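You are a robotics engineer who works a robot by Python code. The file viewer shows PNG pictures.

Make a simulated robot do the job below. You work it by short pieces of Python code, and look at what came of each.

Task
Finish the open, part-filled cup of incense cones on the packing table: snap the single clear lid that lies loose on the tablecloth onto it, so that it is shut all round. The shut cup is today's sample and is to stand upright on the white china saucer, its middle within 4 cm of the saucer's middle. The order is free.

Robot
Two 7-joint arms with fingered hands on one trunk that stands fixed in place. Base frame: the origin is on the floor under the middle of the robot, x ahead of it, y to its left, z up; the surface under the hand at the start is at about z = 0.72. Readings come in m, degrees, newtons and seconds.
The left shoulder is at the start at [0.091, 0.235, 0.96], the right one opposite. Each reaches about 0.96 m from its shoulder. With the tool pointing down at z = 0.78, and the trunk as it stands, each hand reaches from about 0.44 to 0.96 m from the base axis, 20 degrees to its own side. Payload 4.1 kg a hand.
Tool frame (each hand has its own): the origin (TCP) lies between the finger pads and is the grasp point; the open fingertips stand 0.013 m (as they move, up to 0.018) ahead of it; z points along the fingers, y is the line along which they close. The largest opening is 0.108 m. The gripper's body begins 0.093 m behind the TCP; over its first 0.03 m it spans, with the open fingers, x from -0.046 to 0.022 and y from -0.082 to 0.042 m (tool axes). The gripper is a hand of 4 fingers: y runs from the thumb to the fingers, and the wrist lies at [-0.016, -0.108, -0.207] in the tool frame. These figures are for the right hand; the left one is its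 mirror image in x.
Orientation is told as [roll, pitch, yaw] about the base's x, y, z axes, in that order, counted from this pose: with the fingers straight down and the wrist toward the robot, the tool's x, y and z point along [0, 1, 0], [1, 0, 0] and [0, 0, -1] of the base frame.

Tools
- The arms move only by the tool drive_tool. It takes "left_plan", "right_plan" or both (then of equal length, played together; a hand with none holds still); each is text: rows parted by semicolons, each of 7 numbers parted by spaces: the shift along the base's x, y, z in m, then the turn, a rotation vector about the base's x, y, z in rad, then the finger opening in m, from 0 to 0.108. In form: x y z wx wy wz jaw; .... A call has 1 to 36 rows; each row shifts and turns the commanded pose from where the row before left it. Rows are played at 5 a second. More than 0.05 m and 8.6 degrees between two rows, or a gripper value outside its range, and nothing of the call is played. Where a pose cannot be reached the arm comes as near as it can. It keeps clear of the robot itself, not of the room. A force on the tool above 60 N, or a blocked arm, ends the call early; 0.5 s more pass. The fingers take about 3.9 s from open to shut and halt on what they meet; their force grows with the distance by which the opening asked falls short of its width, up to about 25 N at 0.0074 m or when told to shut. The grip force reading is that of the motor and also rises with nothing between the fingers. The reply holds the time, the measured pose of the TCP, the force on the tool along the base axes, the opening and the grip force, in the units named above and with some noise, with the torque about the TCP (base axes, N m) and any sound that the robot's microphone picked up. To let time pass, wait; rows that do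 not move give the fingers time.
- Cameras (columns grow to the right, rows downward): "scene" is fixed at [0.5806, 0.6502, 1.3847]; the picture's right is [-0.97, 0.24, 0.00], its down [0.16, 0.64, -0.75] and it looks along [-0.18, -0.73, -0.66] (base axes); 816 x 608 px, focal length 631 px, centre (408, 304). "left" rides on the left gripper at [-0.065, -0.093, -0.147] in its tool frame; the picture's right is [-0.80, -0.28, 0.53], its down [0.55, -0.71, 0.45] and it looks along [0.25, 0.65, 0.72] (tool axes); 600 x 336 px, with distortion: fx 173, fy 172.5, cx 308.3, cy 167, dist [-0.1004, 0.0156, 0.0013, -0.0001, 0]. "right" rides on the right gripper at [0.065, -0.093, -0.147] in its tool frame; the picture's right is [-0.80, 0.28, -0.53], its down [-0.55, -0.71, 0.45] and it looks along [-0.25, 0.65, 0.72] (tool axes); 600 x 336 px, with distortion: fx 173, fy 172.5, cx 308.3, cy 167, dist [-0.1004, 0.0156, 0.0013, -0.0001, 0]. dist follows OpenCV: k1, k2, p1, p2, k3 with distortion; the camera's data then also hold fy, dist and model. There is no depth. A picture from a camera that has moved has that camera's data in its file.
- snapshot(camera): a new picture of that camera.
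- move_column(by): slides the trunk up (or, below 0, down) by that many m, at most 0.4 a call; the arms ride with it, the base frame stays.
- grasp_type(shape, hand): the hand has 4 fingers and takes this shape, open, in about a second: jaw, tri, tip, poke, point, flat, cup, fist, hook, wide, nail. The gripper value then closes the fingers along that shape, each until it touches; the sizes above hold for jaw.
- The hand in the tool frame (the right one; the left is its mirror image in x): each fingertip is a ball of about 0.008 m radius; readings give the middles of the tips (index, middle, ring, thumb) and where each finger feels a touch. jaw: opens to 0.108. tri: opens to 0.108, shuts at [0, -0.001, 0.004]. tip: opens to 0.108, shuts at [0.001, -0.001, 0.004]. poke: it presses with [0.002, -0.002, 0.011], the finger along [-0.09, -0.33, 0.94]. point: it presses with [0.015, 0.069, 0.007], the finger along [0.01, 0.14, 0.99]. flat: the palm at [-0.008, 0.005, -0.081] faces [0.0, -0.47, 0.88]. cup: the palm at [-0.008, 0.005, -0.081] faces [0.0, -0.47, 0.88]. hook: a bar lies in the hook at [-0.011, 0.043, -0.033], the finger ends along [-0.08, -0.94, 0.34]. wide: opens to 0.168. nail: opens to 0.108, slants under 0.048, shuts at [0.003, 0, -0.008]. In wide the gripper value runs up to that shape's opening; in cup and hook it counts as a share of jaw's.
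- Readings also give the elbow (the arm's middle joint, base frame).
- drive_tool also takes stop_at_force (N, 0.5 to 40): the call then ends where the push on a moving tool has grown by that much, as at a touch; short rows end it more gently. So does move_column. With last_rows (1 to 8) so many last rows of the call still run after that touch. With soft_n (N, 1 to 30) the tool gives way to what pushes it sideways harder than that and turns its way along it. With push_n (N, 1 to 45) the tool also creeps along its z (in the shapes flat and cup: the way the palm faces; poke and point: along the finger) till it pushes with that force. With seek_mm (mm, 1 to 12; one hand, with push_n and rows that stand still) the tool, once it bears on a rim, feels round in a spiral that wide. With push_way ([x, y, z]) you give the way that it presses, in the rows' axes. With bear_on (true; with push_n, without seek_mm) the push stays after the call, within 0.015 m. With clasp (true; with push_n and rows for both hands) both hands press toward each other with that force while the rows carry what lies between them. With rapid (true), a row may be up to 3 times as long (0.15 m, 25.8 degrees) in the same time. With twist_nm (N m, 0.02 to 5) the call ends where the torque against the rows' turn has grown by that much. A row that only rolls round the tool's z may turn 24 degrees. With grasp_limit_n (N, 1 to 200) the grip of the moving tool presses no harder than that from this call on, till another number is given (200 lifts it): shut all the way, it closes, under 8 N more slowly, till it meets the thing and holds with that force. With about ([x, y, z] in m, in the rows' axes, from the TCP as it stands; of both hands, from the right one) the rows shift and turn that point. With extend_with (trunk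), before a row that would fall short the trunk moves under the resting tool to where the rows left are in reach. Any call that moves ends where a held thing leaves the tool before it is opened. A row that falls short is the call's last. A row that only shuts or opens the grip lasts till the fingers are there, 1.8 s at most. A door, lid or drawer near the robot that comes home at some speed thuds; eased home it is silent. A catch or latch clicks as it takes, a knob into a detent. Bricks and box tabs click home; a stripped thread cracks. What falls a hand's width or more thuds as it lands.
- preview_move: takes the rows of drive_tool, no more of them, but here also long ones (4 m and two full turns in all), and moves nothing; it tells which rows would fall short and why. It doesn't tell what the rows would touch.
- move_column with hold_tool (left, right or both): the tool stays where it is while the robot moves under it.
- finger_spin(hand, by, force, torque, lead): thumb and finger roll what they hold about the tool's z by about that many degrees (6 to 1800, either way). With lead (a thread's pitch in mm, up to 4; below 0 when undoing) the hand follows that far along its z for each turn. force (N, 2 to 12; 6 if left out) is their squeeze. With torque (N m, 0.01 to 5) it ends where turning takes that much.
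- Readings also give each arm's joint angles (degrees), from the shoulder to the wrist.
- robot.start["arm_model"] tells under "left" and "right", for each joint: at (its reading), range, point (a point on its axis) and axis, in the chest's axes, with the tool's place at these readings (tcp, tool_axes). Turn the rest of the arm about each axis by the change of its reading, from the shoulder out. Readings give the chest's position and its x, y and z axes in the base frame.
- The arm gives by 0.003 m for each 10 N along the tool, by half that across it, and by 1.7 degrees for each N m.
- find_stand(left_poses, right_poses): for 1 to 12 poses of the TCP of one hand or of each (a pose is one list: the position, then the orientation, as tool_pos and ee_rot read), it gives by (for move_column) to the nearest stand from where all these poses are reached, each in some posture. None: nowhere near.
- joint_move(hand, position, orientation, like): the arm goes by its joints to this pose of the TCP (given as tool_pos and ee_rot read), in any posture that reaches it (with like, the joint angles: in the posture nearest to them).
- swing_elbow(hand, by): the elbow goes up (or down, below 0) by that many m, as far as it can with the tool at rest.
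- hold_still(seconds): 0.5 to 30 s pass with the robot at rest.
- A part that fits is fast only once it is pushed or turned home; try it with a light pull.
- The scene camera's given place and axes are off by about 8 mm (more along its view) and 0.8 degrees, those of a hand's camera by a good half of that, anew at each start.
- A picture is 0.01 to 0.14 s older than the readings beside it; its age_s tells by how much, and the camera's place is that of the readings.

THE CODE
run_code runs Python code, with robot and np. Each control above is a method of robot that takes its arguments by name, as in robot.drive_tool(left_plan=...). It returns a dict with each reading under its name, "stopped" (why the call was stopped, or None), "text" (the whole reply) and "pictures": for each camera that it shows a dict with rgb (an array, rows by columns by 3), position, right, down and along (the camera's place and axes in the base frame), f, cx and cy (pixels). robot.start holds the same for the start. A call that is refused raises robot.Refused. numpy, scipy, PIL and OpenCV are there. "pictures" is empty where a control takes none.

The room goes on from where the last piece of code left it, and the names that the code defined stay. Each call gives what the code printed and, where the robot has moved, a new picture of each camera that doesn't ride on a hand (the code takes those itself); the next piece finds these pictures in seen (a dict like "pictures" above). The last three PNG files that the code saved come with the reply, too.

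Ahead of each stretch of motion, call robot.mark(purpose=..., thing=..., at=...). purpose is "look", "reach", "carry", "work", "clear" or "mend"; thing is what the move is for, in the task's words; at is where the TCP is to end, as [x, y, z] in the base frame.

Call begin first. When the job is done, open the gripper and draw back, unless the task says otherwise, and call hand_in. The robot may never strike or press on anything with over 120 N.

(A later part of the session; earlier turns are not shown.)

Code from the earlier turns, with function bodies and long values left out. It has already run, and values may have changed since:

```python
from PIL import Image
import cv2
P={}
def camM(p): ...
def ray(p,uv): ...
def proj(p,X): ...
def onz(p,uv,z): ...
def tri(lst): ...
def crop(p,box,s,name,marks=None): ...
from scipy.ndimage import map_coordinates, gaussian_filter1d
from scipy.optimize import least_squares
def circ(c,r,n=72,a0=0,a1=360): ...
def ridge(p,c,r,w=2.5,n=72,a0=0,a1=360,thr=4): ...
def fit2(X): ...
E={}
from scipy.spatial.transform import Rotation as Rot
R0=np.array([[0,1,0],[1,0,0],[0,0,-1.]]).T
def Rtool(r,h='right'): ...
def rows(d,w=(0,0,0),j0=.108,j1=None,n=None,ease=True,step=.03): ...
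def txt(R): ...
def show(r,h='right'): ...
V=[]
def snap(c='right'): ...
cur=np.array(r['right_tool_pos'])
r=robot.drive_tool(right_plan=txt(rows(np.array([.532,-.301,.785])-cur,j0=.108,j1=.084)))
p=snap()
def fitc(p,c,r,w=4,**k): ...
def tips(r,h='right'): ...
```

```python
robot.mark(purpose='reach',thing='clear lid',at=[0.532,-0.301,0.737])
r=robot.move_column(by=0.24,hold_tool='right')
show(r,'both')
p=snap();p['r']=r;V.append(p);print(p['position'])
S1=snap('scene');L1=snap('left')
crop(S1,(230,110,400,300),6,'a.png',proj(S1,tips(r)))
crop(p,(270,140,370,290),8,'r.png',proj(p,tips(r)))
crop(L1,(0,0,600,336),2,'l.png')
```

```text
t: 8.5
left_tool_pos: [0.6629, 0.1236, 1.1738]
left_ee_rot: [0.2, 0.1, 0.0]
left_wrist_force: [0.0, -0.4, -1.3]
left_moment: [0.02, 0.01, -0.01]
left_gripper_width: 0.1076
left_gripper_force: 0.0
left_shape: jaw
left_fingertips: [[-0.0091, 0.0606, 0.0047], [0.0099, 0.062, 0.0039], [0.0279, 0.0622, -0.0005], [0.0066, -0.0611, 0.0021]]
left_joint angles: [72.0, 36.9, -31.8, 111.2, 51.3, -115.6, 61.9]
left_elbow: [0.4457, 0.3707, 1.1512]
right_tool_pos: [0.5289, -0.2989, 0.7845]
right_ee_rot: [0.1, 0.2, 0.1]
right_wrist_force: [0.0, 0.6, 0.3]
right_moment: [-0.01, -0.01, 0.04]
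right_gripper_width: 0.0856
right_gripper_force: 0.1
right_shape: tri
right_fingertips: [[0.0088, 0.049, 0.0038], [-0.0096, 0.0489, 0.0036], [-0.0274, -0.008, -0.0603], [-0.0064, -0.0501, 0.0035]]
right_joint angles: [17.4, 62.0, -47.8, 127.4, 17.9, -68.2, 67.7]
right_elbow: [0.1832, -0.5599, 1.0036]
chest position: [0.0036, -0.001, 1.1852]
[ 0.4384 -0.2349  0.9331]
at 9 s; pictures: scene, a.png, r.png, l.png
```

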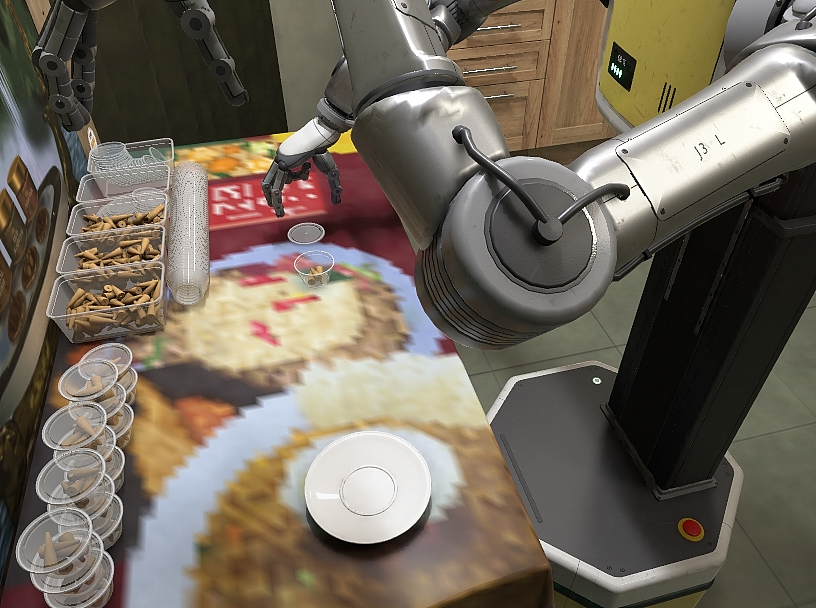

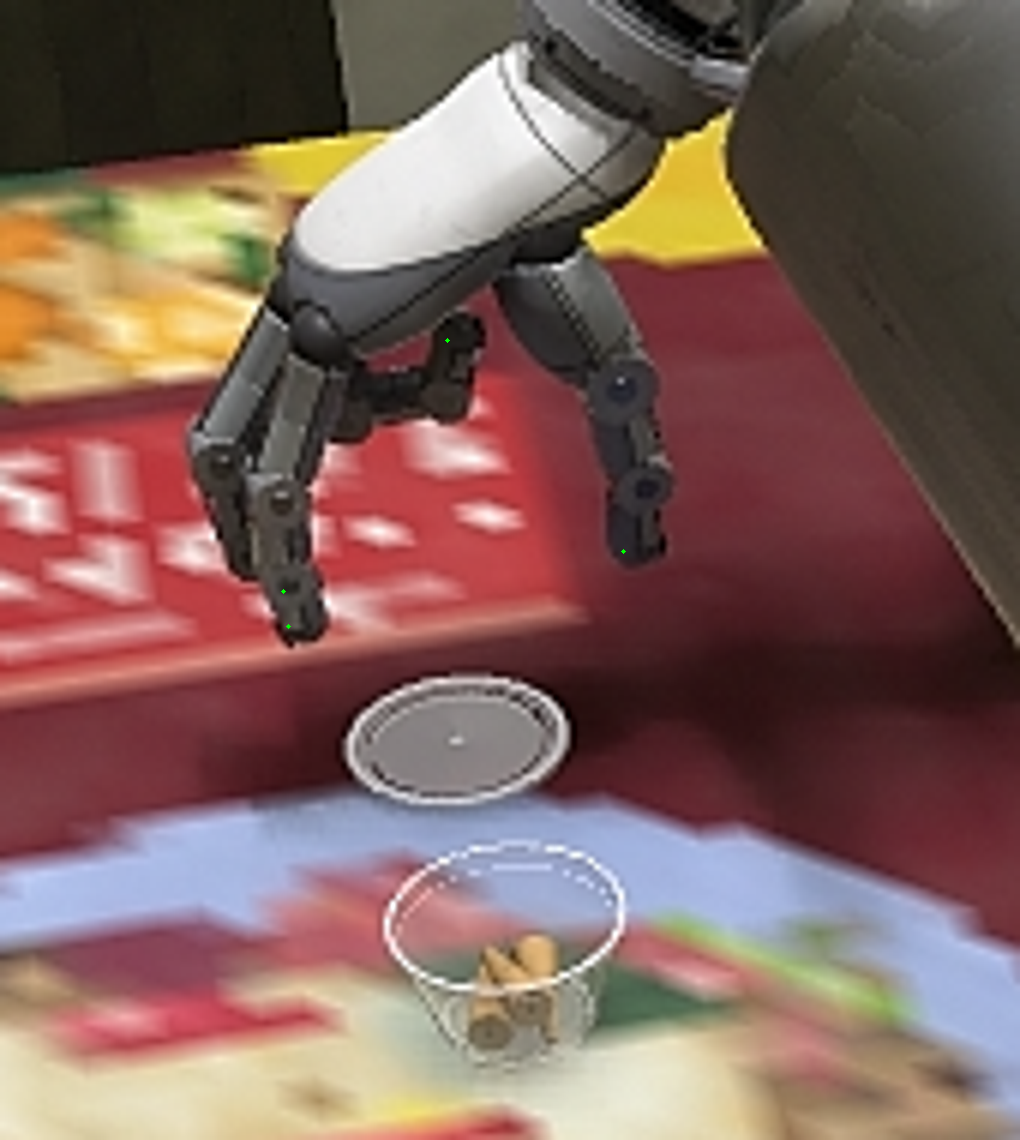

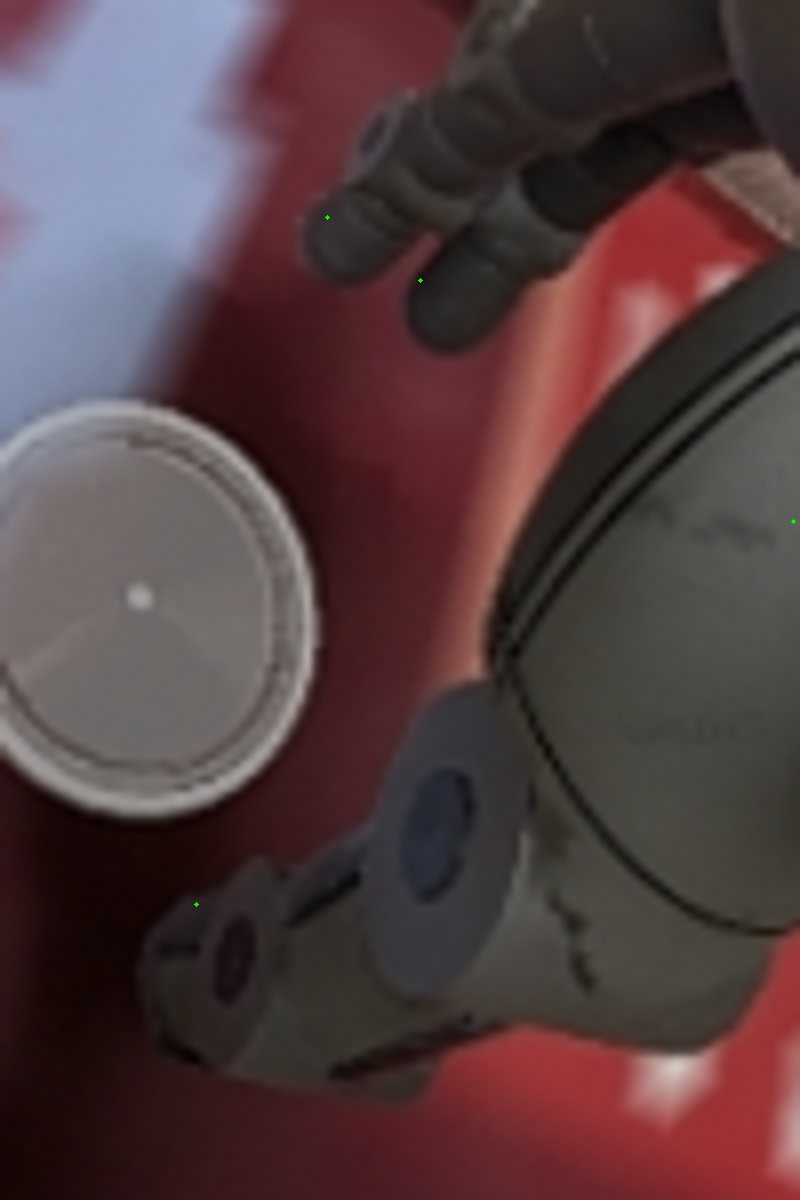

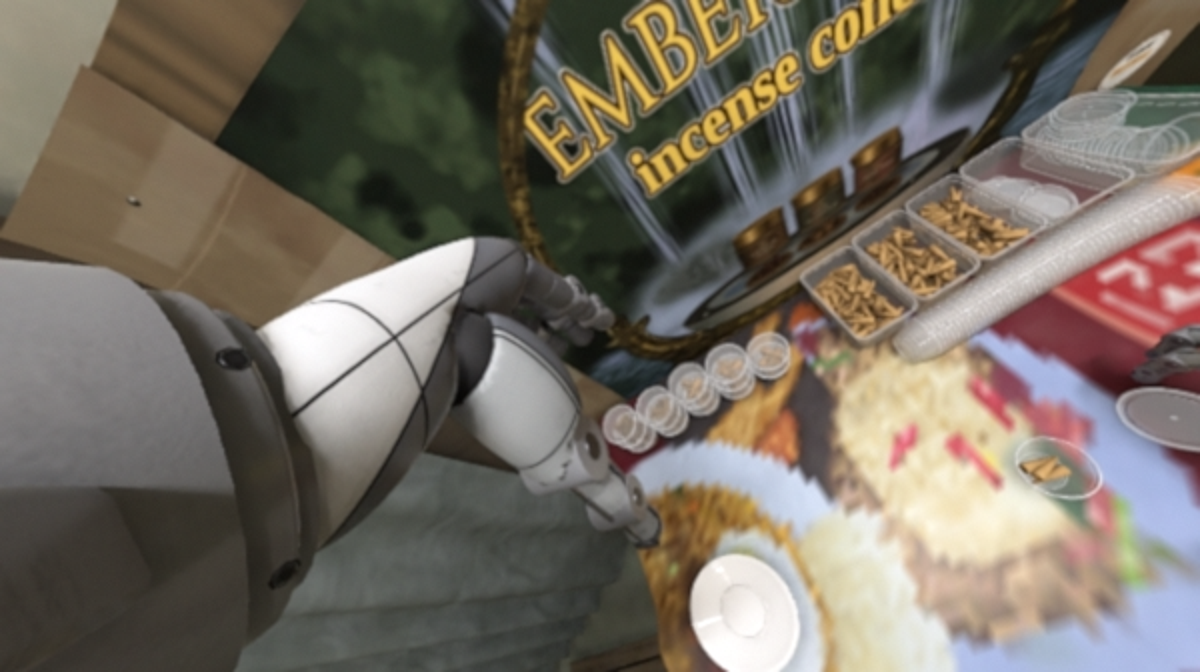

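```python
Rs=Rtool(robot.start)
Mct=camM(V[0])@Rs   # camera axes in tool frame
oct_=np.array([.065,-.0925,-.147])
def toolpose(p):
    M=camM(p);U,_,W=np.linalg.svd(M.T@Mct);R=U@W
    return p['position']-R@oct_,R
def corr(p,d):
    q=dict(p);M=camM(p);q['position']=p['position']+M.T@d[:3]
    M2=Rot.from_rotvec(d[3:]).as_matrix()@M
    q['right'],q['down'],q['along']=M2;return q
def tipsP(p):
    t,R=toolpose(p);return t+np.array(p['r']['right_fingertips'])@R.T
for v in V: print(toolpose(v)[0])
p=V[3]
for nm,uv,z in[('lid',(286,216),.725),('cup',(194,146),.757)]:
    E[nm,'r3']=fitc(p,onz(p,uv,z)[0],.032)[2]
obs=[('lid',V[0],E['lid','right'],0),('cup',V[0],E['cup','right'],0),('lid',V[2],E['lid','r2'],0),('cup',V[2],E['cup','r2'],0),('lid',V[3],E['lid','r3'],0),('cup',V[3],E['cup','r3'],0),('lid',P['scene'],E['lid','scene'],1),('cup',P['scene'],E['cup','scene'],1)]
T=tipsP(V[3])
pts=[(V[3],T[0],(270+352/8-.5,140+238/8-.5),0,.7),(V[3],T[1],(270+453/8-.5,140+305/8-.5),0,.7),(V[3],T[3],(270+203/8-.5,140+958/8-.5),0,1.5),
(S1,T[0],(230+302/6-.5,110+617/6-.5),1,.6),(S1,T[3],(230+637/6-.5,110+542/6-.5),1,.6),(S1,T[2],(230+461/6-.5,110+333/6-.5),1,.8)]
def resid(x):
    o=[]
    for nm,p,e,k in obs:
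        q=corr(p,x[6*k:6*k+6]);c=x[12:16] if nm=='lid' else x[16:20]
        X=onz(q,e,c[2]);sc=np.linalg.norm(c[:3]-q['position'])/q['f']
        o+=list((np.hypot(X[:,0]-c[0],X[:,1]-c[1])-c[3])/sc/1.0)
    for p,X,uv,k,s in pts:
        o+=list((proj(corr(p,x[6*k:6*k+6]),X)[0]-uv)/s)
    o+=list(x[:3]/.003)+list(x[3:6]/.006)+list(x[6:9]/.006)+list(x[9:12]/.01)
    return np.array(o)
def BA():
    global X_,dR,dS
    s=least_squares(resid,np.r_[np.zeros(12),.532,-.301,.725,.032,.532,-.17,.757,.032],x_scale=.001)
    X_=s.x;dR=X_[:6];dS=X_[6:12]
    sd=np.sqrt(np.diag(np.linalg.inv(s.jac.T@s.jac)))
    print('hand',dR,'scene',dS,'\nlid',X_[12:16],sd[12:16],'\ncup',X_[16:20],sd[16:20],'\n',s.fun[-12-2*len(pts):],np.std(s.fun))
BA()
```

```text
[ 0.5495 -0.3913  0.9868]
[ 0.5295 -0.3001  0.7863]
[ 0.5295 -0.3001  0.7863]
[ 0.53   -0.3002  0.7857]
hand [-0.0013 -0.0022  0.0092 -0.0071  0.0008  0.0031] scene [-0.0022  0.0013 -0.0028 -0.0001  0.0021 -0.0008] 
lid [ 0.5389 -0.3011  0.7261  0.0316] [0.0006 0.0007 0.0009 0.0002] 
cup [ 0.5382 -0.1714  0.7569  0.0317] [0.0008 0.0008 0.0009 0.0002] 
 [-0.0503 -0.023  -0.8638 -0.0916  1.1876  0.97   -0.3625  0.4135 -0.6638
  0.3504 -0.5472  0.0123 -0.4232 -0.7382  3.079  -1.1896  0.126   0.5242
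 -0.3662  0.223  -0.4588 -0.0109  0.2065 -0.0785] 0.27933082139163834
at 9 s; pictures: none, as the robot has not moved
```

```python
cur=toolpose(V[-1])[0]
robot.mark(purpose='reach',thing='clear lid',at=[0.539,-0.300,0.734])
r=robot.drive_tool(right_plan=txt(rows(np.array([.539,-.3002,.746])-cur,j0=.084,n=5)))
show(r)
p=snap();p['r']=r;V.append(p);print(toolpose(p)[0])
S2=snap('scene')
crop(S2,(250,170,370,300),8,'a.png',proj(corr(S2,dS),tipsP(p)))
crop(p,(270,140,370,290),7,'r.png',np.r_[proj(corr(p,dR),tipsP(p)),proj(corr(p,dR),circ(X_[12:15],X_[15],36))])
```

```text
t: 9.8
right_tool_pos: [0.5397, -0.2993, 0.7468]
right_ee_rot: [0.1, 0.2, 0.1]
right_wrist_force: [-0.1, 0.1, 0.6]
right_moment: [-0.01, 0.01, 0.0]
right_gripper_width: 0.0856
right_gripper_force: 0.1
right_shape: tri
right_fingertips: [[0.0088, 0.049, 0.0038], [-0.0096, 0.0489, 0.0036], [-0.0274, -0.008, -0.0603], [-0.0064, -0.0501, 0.0035]]
right_joint angles: [16.3, 58.4, -49.2, 121.2, 14.7, -64.3, 66.5]
right_elbow: [0.1795, -0.5493, 0.9822]
right joints allow a turn about the tool's z of: [60.0, -60.0]
chest position: [0.0038, -0.001, 1.1851]
[ 0.5393 -0.2995  0.7454]
at 10 s; pictures: scene, a.png, r.png
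```

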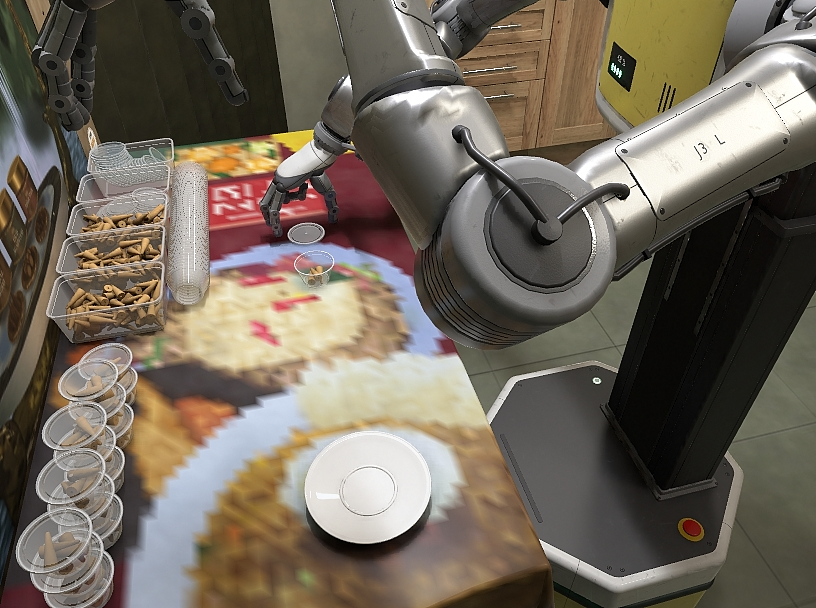

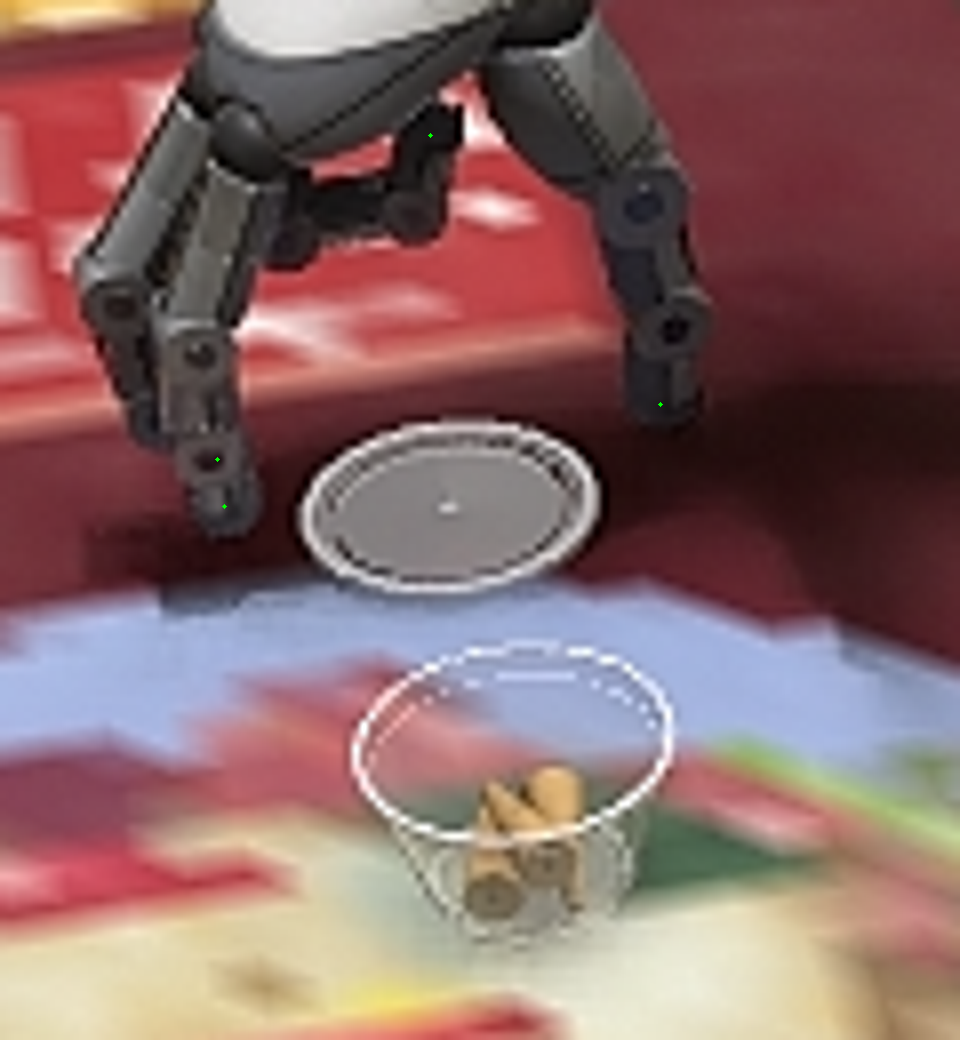

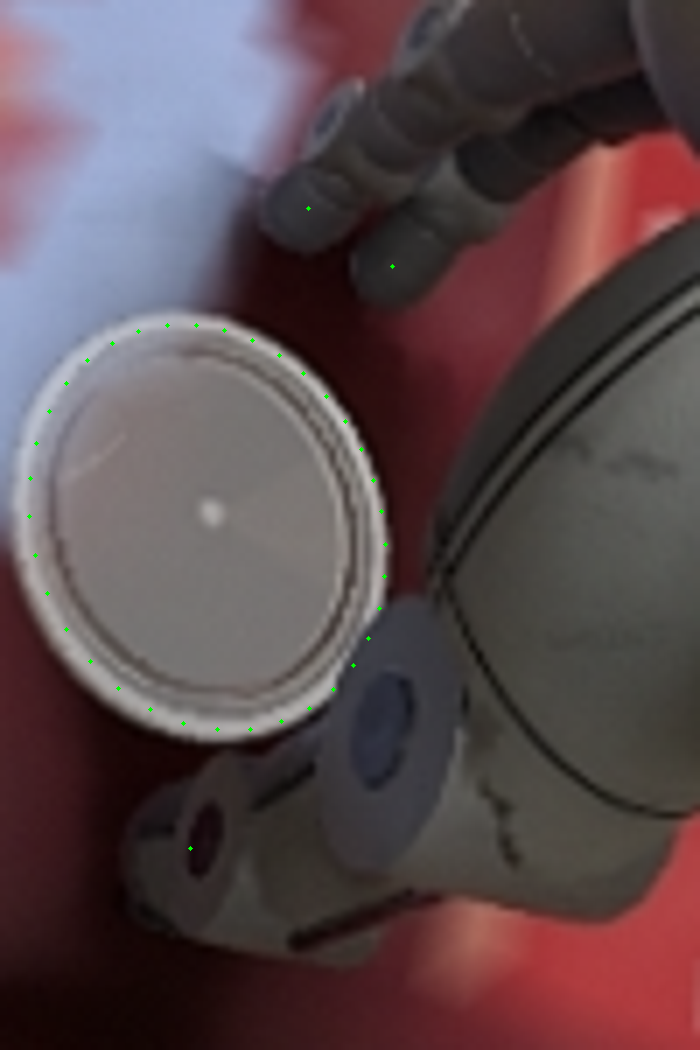

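```python
q=corr(p,dR)
e1=fitc(q,X_[12:15],X_[15],w=2,a0=-100,a1=190)[2];e2=fitc(q,X_[16:19],X_[19],w=2)[2]
obs+=[('lid',p,e1,0),('cup',p,e2,0)]
BA()
cur=toolpose(p)[0]
d=np.array([X_[12]+.0003,X_[13]+.0008])-cur[:2];print(d)
Rw=[[d[0],d[1],-.005,0,0,0,.08],[0,0,-.004,0,0,0,.08]]+[[0,0,-.001,0,0,0,.08]]*8
r=robot.drive_tool(right_plan=txt(Rw),stop_at_force=2.5)
show(r)
p=snap();p['r']=r;V.append(p);print(toolpose(p)[0])
crop(p,(270,140,370,290),7,'r.png',np.r_[proj(corr(p,dR),tipsP(p)),proj(corr(p,dR),circ(X_[12:15],X_[15],36))])
```

```text
hand [-0.0009 -0.0022  0.0084 -0.0075  0.0018  0.0025] scene [-0.0018  0.002  -0.0054 -0.0002  0.0019 -0.0003] 
lid [ 0.5388 -0.3008  0.7258  0.0318] [0.0006 0.0007 0.0009 0.0001] 
cup [ 0.5382 -0.1708  0.7567  0.0319] [0.0007 0.0008 0.0009 0.0001] 
 [-0.2279  0.098  -1.0868 -0.0248  1.1171  0.7248 -0.3355  0.1032 -0.8478
  0.1448 -0.5764 -0.058  -0.3083 -0.748   2.8149 -1.2548  0.3032  0.4226
 -0.2957  0.3411 -0.9037 -0.021   0.1909 -0.0302] 0.31060124376951004
[-0.0001 -0.0005]
t: 12.2
right_tool_pos: [0.538, -0.3001, 0.733]
right_ee_rot: [0.0, 0.0, 0.0]
right_wrist_force: [0.1, -0.6, 2.3]
right_moment: [-0.05, -0.11, -0.01]
right_gripper_width: 0.0821
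right_gripper_force: 0.1
right_shape: tri
right_fingertips: [[0.0089, 0.0475, 0.0043], [-0.0092, 0.0471, 0.0054], [-0.0263, -0.0071, -0.0594], [-0.0045, -0.0483, 0.0028]]
right_touch: [-, [-0.0127, 0.0479, 0.0131], -, -]
right_joint angles: [15.5, 57.4, -49.5, 119.6, 13.2, -63.0, 66.4]
right_elbow: [0.179, -0.5457, 0.9752]
right joints allow a turn about the tool's z of: [70.0, -60.0]
chest position: [0.0034, -0.0009, 1.1852]
stopped in row 9 (right hand): the force on the tool changed by as much as was asked; the commanded pose now lies on the row's line, as far along as the tool got
[ 0.5371 -0.3013  0.7334]
at 12 s; pictures: scene, r.png
```

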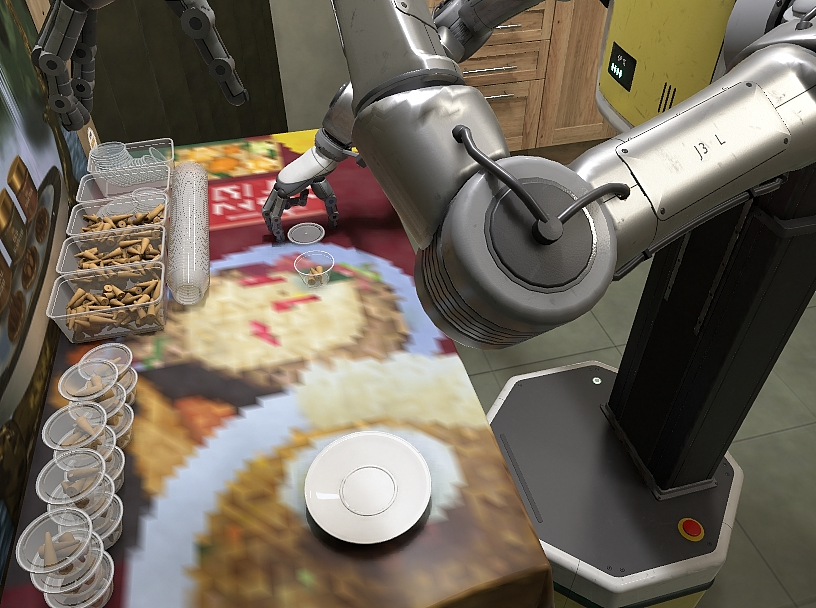

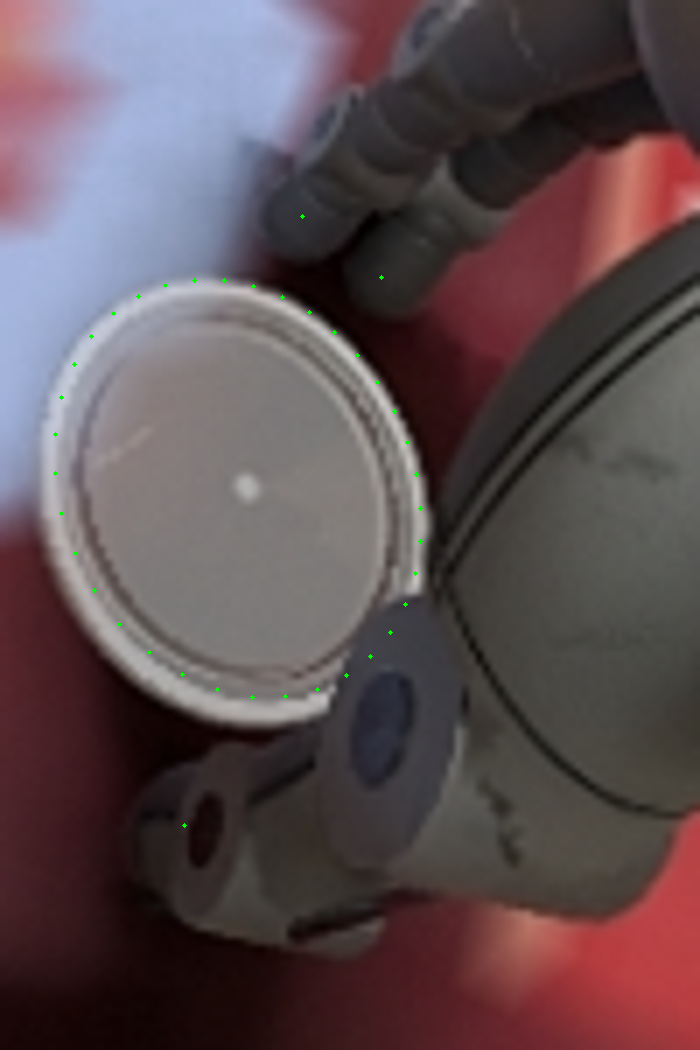

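```python
Rw=[[0,0,-.0002,0,-.008,0,.074],[0,0,-.0002,0,-.008,0,.068],[0,0,0,0,0,0,.055],[0,0,0,0,0,0,.055]]
r=robot.drive_tool(right_plan=txt(Rw),grasp_limit_n=7)
show(r)
p=snap();p['r']=r;V.append(p);print(toolpose(p)[0])
crop(p,(270,140,370,290),7,'r.png')
S2=snap('scene')
crop(S2,(250,170,370,300),8,'a.png')
```

```text
t: 14.3
right_tool_pos: [0.5391, -0.3, 0.7344]
right_ee_rot: [-0.1, -0.7, 0.0]
right_wrist_force: [-0.8, 0.2, 5.1]
right_mean force: [-0.41, -0.28, 4.25]
right_moment: [0.02, 0.06, 0.03]
right_gripper_width: 0.0519
right_gripper_force: 1.6
right_shape: tri
right_fingertips: [[0.0089, 0.0335, 0.005], [-0.0092, 0.0332, 0.0046], [-0.0272, -0.0066, -0.0669], [-0.0031, -0.0351, 0.0032]]
right_touch: [[0.0086, 0.031, 0.0101], [-0.0083, 0.03, 0.0102], -, [-0.003, -0.0339, 0.0096]]
right_joint angles: [15.1, 57.2, -49.4, 119.6, 11.9, -62.8, 66.7]
right_elbow: [0.1758, -0.5459, 0.9733]
right joints allow a turn about the tool's z of: [70.0, -60.0]
chest position: [0.0037, -0.0007, 1.1852]
[ 0.5386 -0.3006  0.7333]
at 14 s; pictures: scene, r.png, a.png
```

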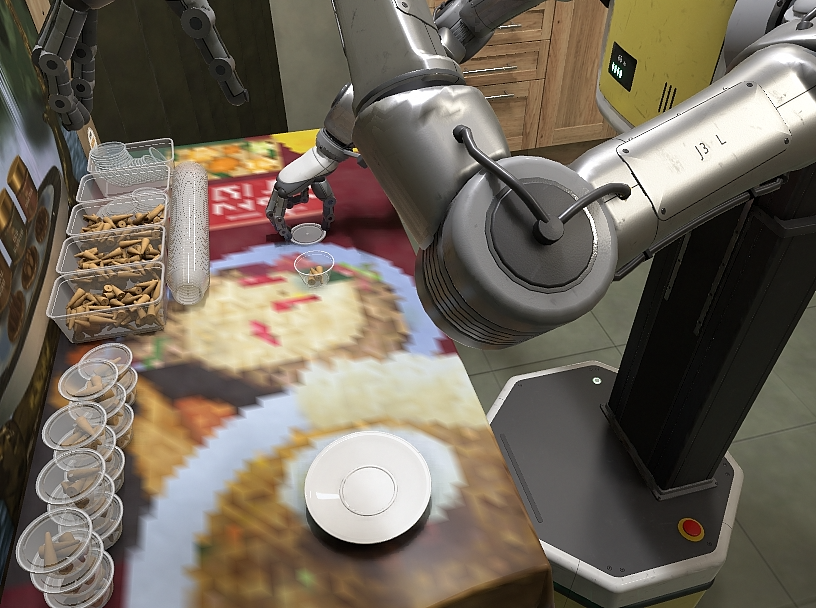

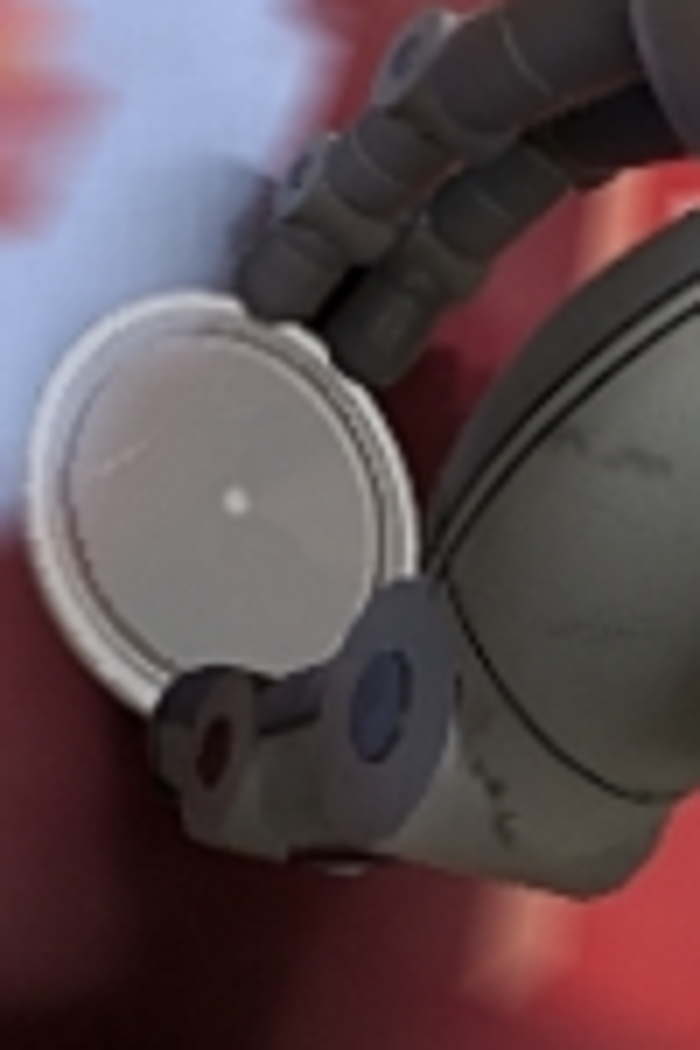

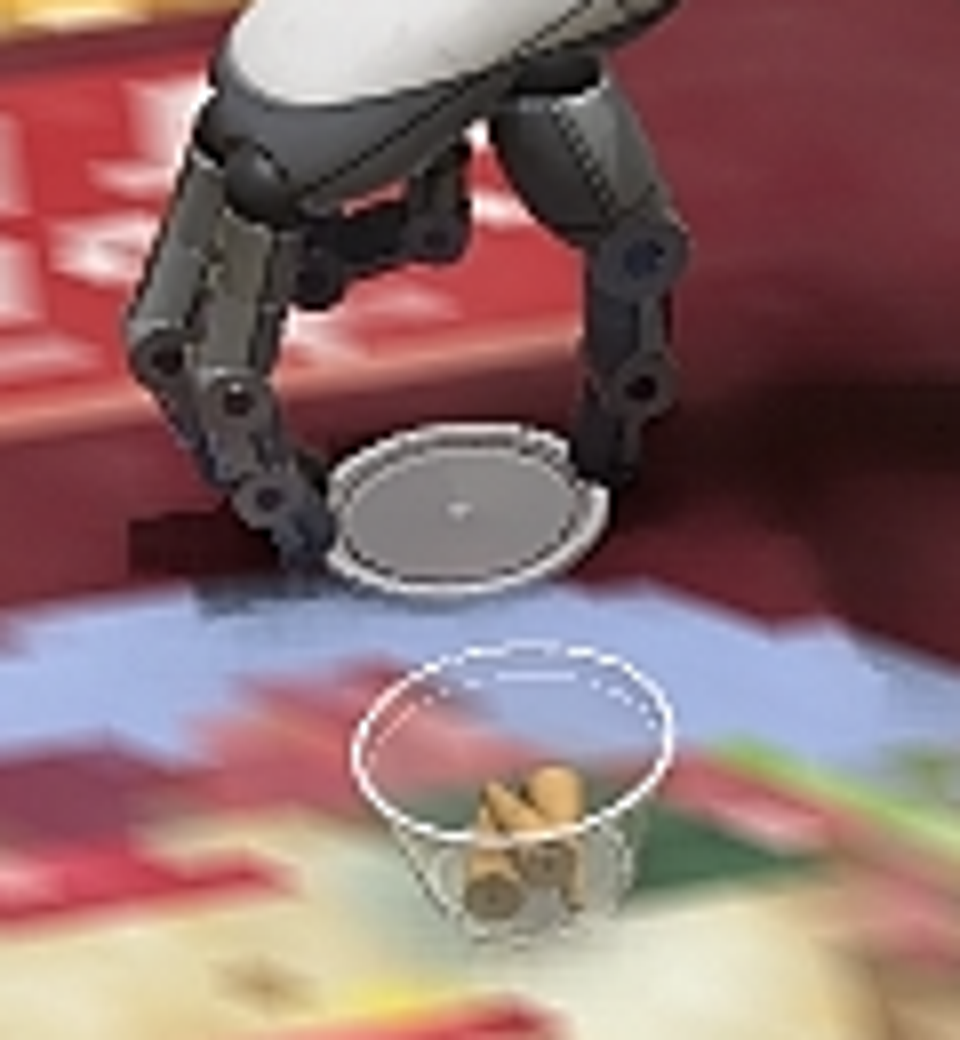

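```python
def dot(p,uv,rad=2):
    g=p['rgb'].astype(float).mean(2);u,v=int(round(uv[0])),int(round(uv[1]))
    w=g[v-rad:v+rad+1,u-rad:u+rad+1];w=np.clip(w-np.median(g[v-4:v+5,u-4:u+5])-4,0,None)
    yy,xx=np.mgrid[v-rad:v+rad+1,u-rad:u+rad+1];return np.array([(w*xx).sum(),(w*yy).sum()])/w.sum()
D=[(V[0],dot(V[0],(202.5,224.3))),(V[3],dot(V[3],(287,214.2))),(V[4],dot(V[4],(299.7,212.8))),(V[5],dot(V[5],(304.6,209)))]
ds0=dot(S1,(305.7,232.9));ds1=dot(S2,(306.9,233.1));print(ds0,ds1)
print('dot before',tri([(corr(a,dR),b) for a,b in D]+[(corr(S1,dS),ds0)]))
for a,b in D: print(tri([(corr(a,dR),b),(corr(S1,dS),ds0)]))
print('dot now',tri([(corr(V[6],dR),dot(V[6],(303,211))),(corr(S2,dS),ds1)]))
import matplotlib
matplotlib.use('Agg')
import matplotlib.pyplot as plt
fig,ax=plt.subplots(2,1,figsize=(12,9))
for k,(v,uv) in enumerate([(V[5],(304.6,209)),(V[6],(303,211))]):
    q=corr(v,dR);c=onz(q,dot(v,uv),.724)[0];g=v['rgb'].astype(float).mean(2)
    rs=np.linspace(.02,.04,81)
    im=np.array([map_coordinates(g,proj(q,circ(c,rr,360))[:,::-1].T,order=3) for rr in rs])
    ax[k].imshow(im,extent=[0,360,20,40],origin='lower',aspect='auto',cmap='gray');ax[k].set_yticks(range(20,41));print(c)
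plt.tight_layout();plt.savefig('a.png')
crop(V[6],(295,165,335,205),20,'b.png')
```

```text
[305.7668 232.8161] [307.0371 232.9954]
dot before (array([ 0.5388, -0.3009,  0.7251]), [np.float64(0.0011619961272407498), np.float64(0.0005345351394115212), np.float64(0.000633179080458432), np.float64(0.0017607150458507463), np.float64(0.00044360076303973155)])
(array([ 0.5393, -0.3004,  0.7261]), [np.float64(0.0004572294652878223), np.float64(0.0004572294652878773)])
(array([ 0.539 , -0.3009,  0.7257]), [np.float64(0.0001329954267301022), np.float64(0.00013299542673004557)])
(array([ 0.5387, -0.3   ,  0.726 ]), [np.float64(0.0002850141712778186), np.float64(0.0002850141712778824)])
(array([ 0.5382, -0.302 ,  0.7242]), [np.float64(0.0007786349803246656), np.float64(0.0007786349803246685)])
dot now (array([ 0.5362, -0.2999,  0.725 ]), [np.float64(0.0006165722473084132), np.float64(0.0006165722473083912)])
Traceback (most recent call last):
  File "code13", line 11, in <module>
    import matplotlib
ModuleNotFoundError: No module named 'matplotlib'
at 14 s; pictures: none, as the robot has not moved
```

```python
def unroll(q,c,r0=.02,r1=.04):
    g=q['rgb'].astype(float).mean(2);rs=np.linspace(r1,r0,400)
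    im=np.array([map_coordinates(g,proj(q,circ(c,rr,1080))[:,::-1].T,order=1) for rr in rs])
    a=np.repeat(np.clip(im*1.2,0,255).astype(np.uint8)[:,:,None],3,2)
    for mm in range(int(r0*1000),int(r1*1000)+1,2):
        y=int((r1-mm/1000)/(r1-r0)*399);a[y,::8]=(255,0,0);cv2.putText(a,str(mm),(2,y),0,.4,(255,255,0))
    return a
ims=[]
for k,(v,uv) in enumerate([(V[4],(299.7,212.8)),(V[6],(303,211))]):
    q=corr(v,dR);c=onz(q,dot(v,uv),.7257)[0];print(c,q['position']);ims.append(unroll(q,c))
Image.fromarray(np.vstack(ims)).save('a.png')
crop(V[6],(295,165,335,205),20,'b.png')
a=Image.fromarray(np.clip(V[4]['rgb']*2.2,0,255).astype(np.uint8)).crop((280,235,340,285)).resize((960,800),Image.BICUBIC);a.save('c.png')
```

```text
[ 0.5385 -0.2999  0.7257] [ 0.454  -0.235   0.8873]
[ 0.5352 -0.2992  0.7257] [ 0.4512 -0.2352  0.8734]
at 14 s; pictures: a.png, b.png, c.png
```

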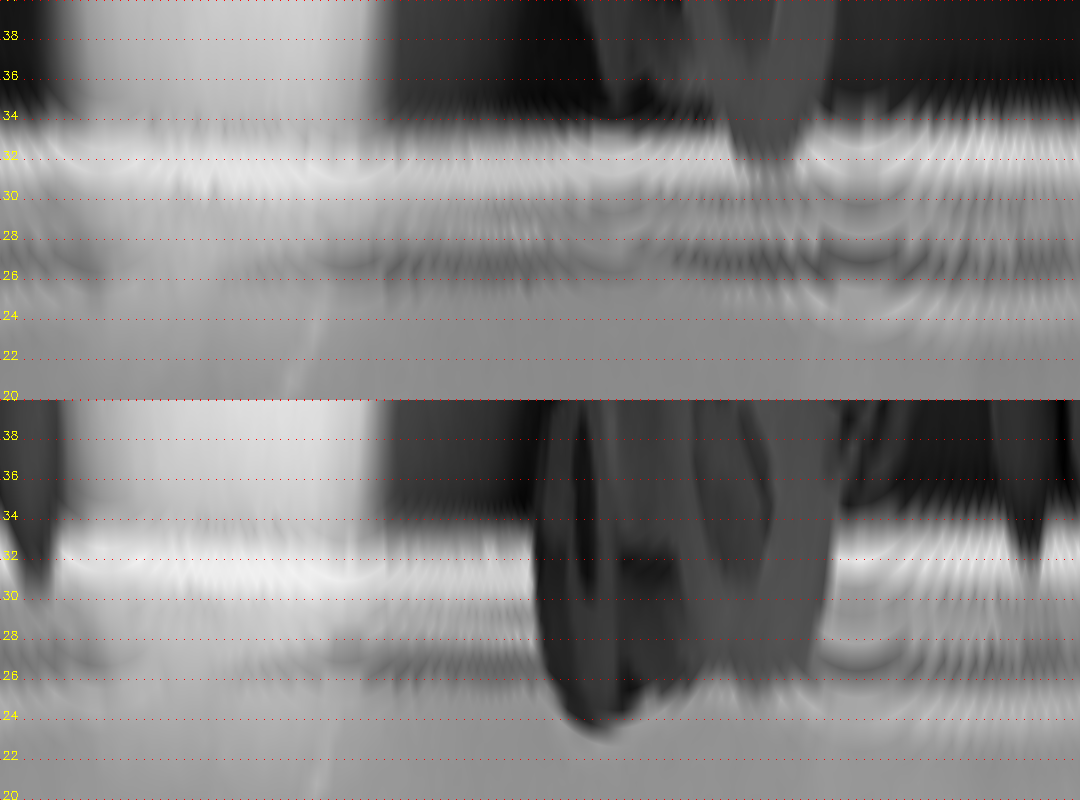

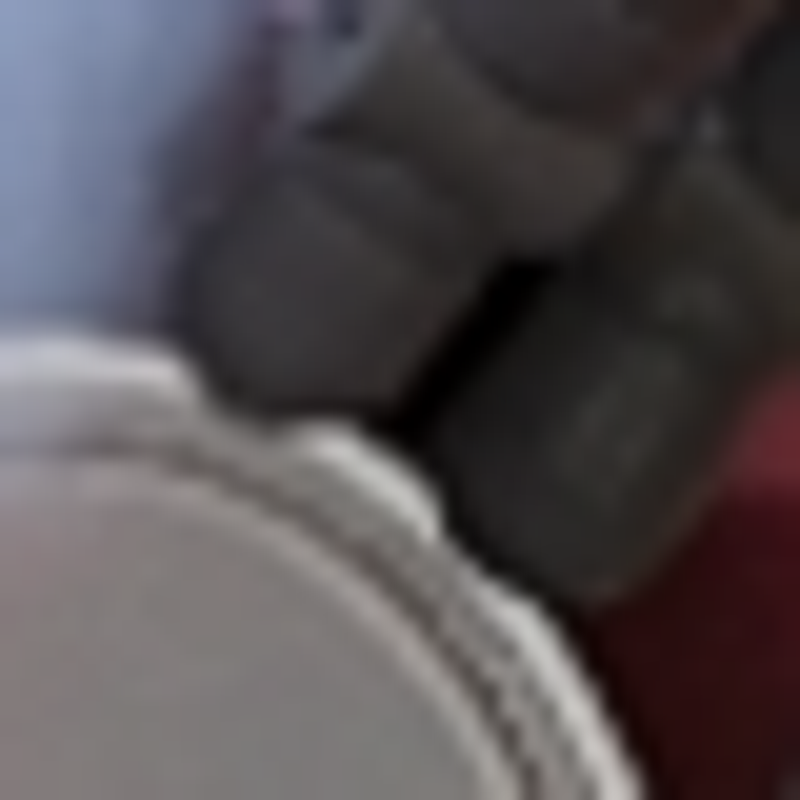

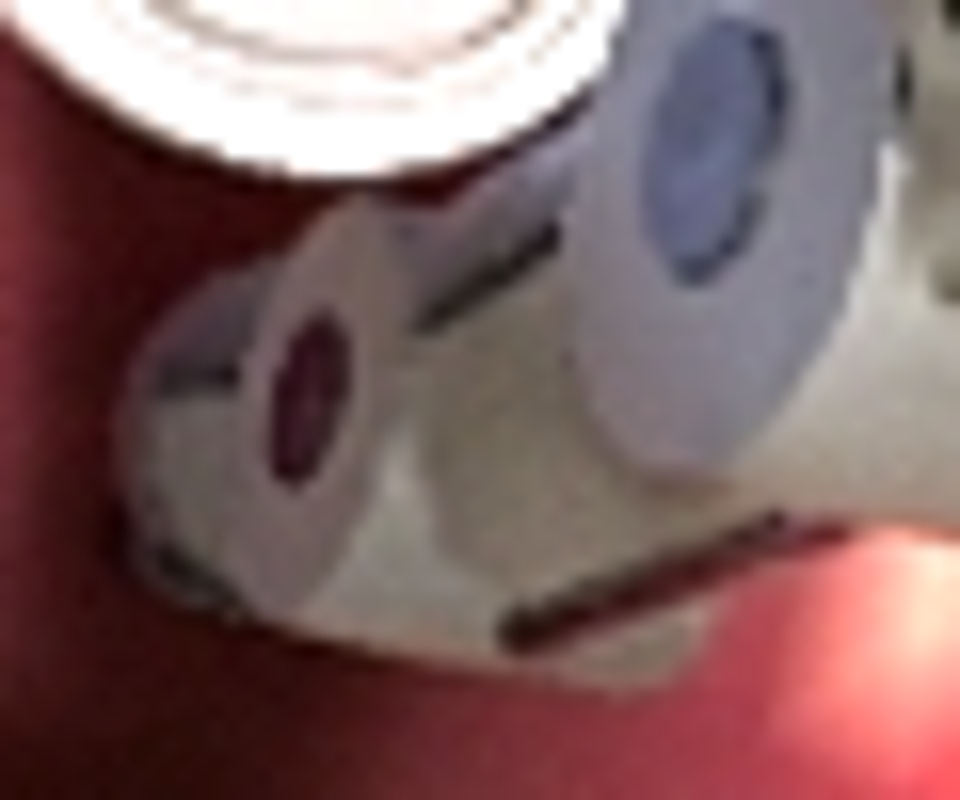

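```python
robot.mark(purpose='mend',thing='clear lid',at=[0.536,-0.300,0.733])
def look(r,box=(270,140,370,290),sbox=(250,170,370,300)):
    global p,S2
    show(r)
    p=snap();p['r']=r;V.append(p);print('tcp by cam',toolpose(p)[0],len(V)-1)
    crop(p,box,7,'r.png')
    S2=snap('scene');p['S']=S2
    crop(S2,sbox,8,'a.png')
r=robot.drive_tool(right_plan=txt([[0,0,.002,0,0,0,.055]]*2))
look(r)
```

```text
t: 15.5
right_tool_pos: [0.5385, -0.2998, 0.7369]
right_ee_rot: [-0.1, -0.7, 0.0]
right_wrist_force: [-0.9, 0.5, 0.0]
right_moment: [0.0, -0.03, 0.02]
right_gripper_width: 0.0541
right_gripper_force: 0.2
right_shape: tri
right_fingertips: [[0.0097, 0.0344, 0.005], [-0.0098, 0.0349, 0.004], [-0.0268, -0.0079, -0.0603], [-0.0033, -0.0346, 0.0035]]
right_joint angles: [15.1, 57.3, -49.2, 120.0, 12.0, -63.2, 66.7]
right_elbow: [0.1753, -0.5435, 0.9747]
right joints allow a turn about the tool's z of: [70.0, -60.0]
chest position: [0.0037, -0.0011, 1.1857]
stopped in row 2 (right hand): the held thing left the tool; the commanded pose is now the measured one
tcp by cam [ 0.539  -0.301   0.7348] 7
at 15 s; pictures: scene, r.png, a.png
```

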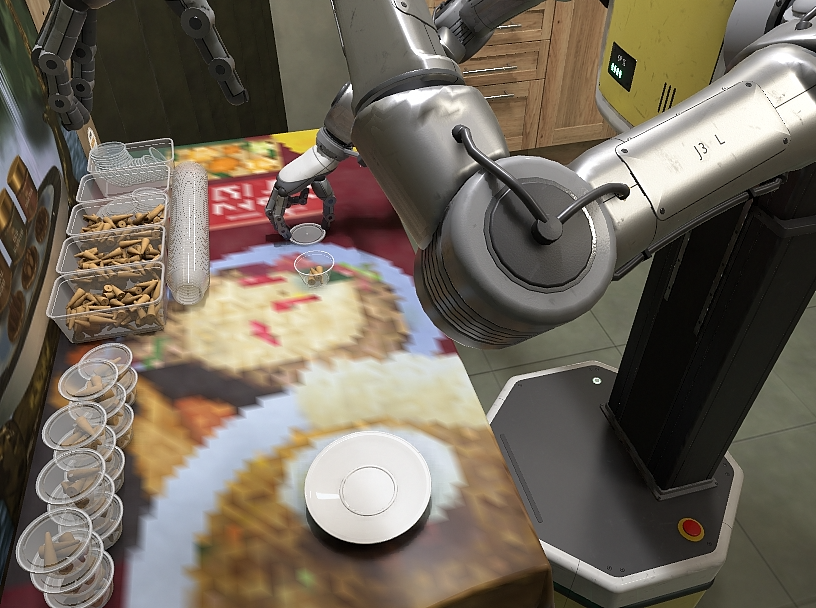

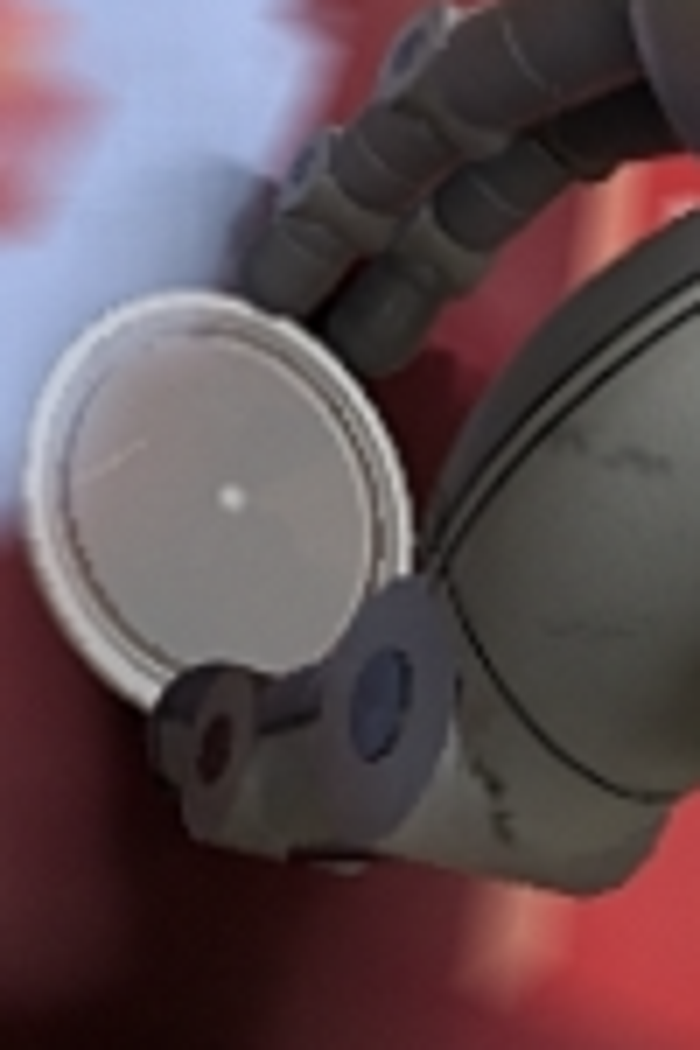

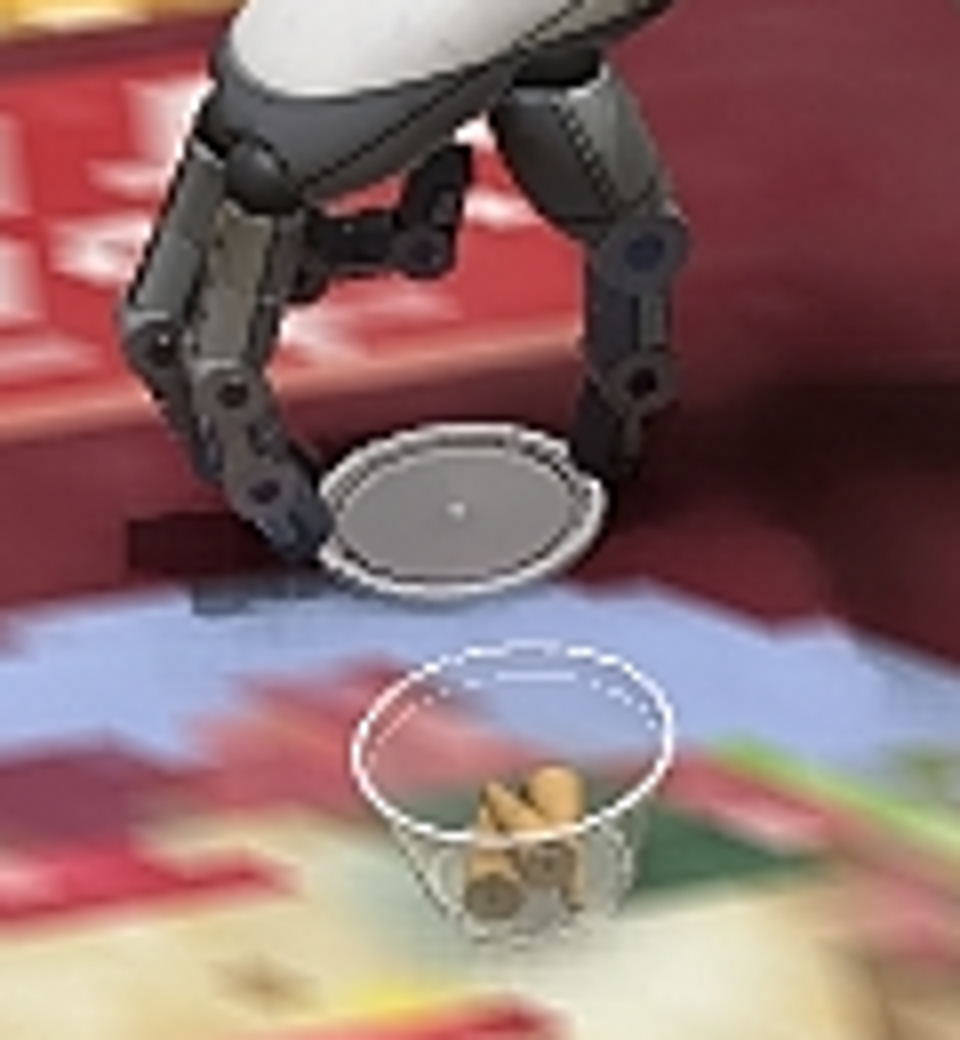

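```python
r=robot.drive_tool(right_plan=txt([[-.0012,-.001,.004,0,.006,0,.06],[-.0012,-.001,.004,0,.006,0,.066]]))
r=robot.grasp_type(shape='nail',hand='right')
print(r['right_fingertips'])
r=robot.drive_tool(right_plan=txt([[0,0,0,0,0,0,.076]]),grasp_limit_n=200)
look(r)
```

```text
[[-0.0007, 0.0607, 0.0039], [-0.0091, -0.0035, -0.0501], [-0.0268, -0.0079, -0.0603], [-0.0068, -0.0614, 0.0022]]
t: 18.7
right_tool_pos: [0.5359, -0.3008, 0.7434]
right_ee_rot: [0.0, -0.2, -0.1]
right_wrist_force: [-0.5, -0.1, 0.5]
right_mean force: [-0.1, 0.03, -0.01]
right_moment: [0.03, -0.01, 0.01]
right_gripper_width: 0.075
right_gripper_force: 0.1
right_shape: nail
right_fingertips: [[0.0002, 0.0453, 0.0041], [-0.0104, -0.004, -0.0513], [-0.0268, -0.0079, -0.0603], [-0.0052, -0.0458, 0.0034]]
right_joint angles: [15.3, 58.3, -48.8, 121.2, 13.6, -63.8, 66.6]
right_elbow: [0.1757, -0.5485, 0.9788]
right joints allow a turn about the tool's z of: [60.0, -60.0]
chest position: [0.0037, -0.0011, 1.1857]
tcp by cam [ 0.535  -0.3019  0.742 ] 8
at 19 s; pictures: scene, r.png, a.png
```

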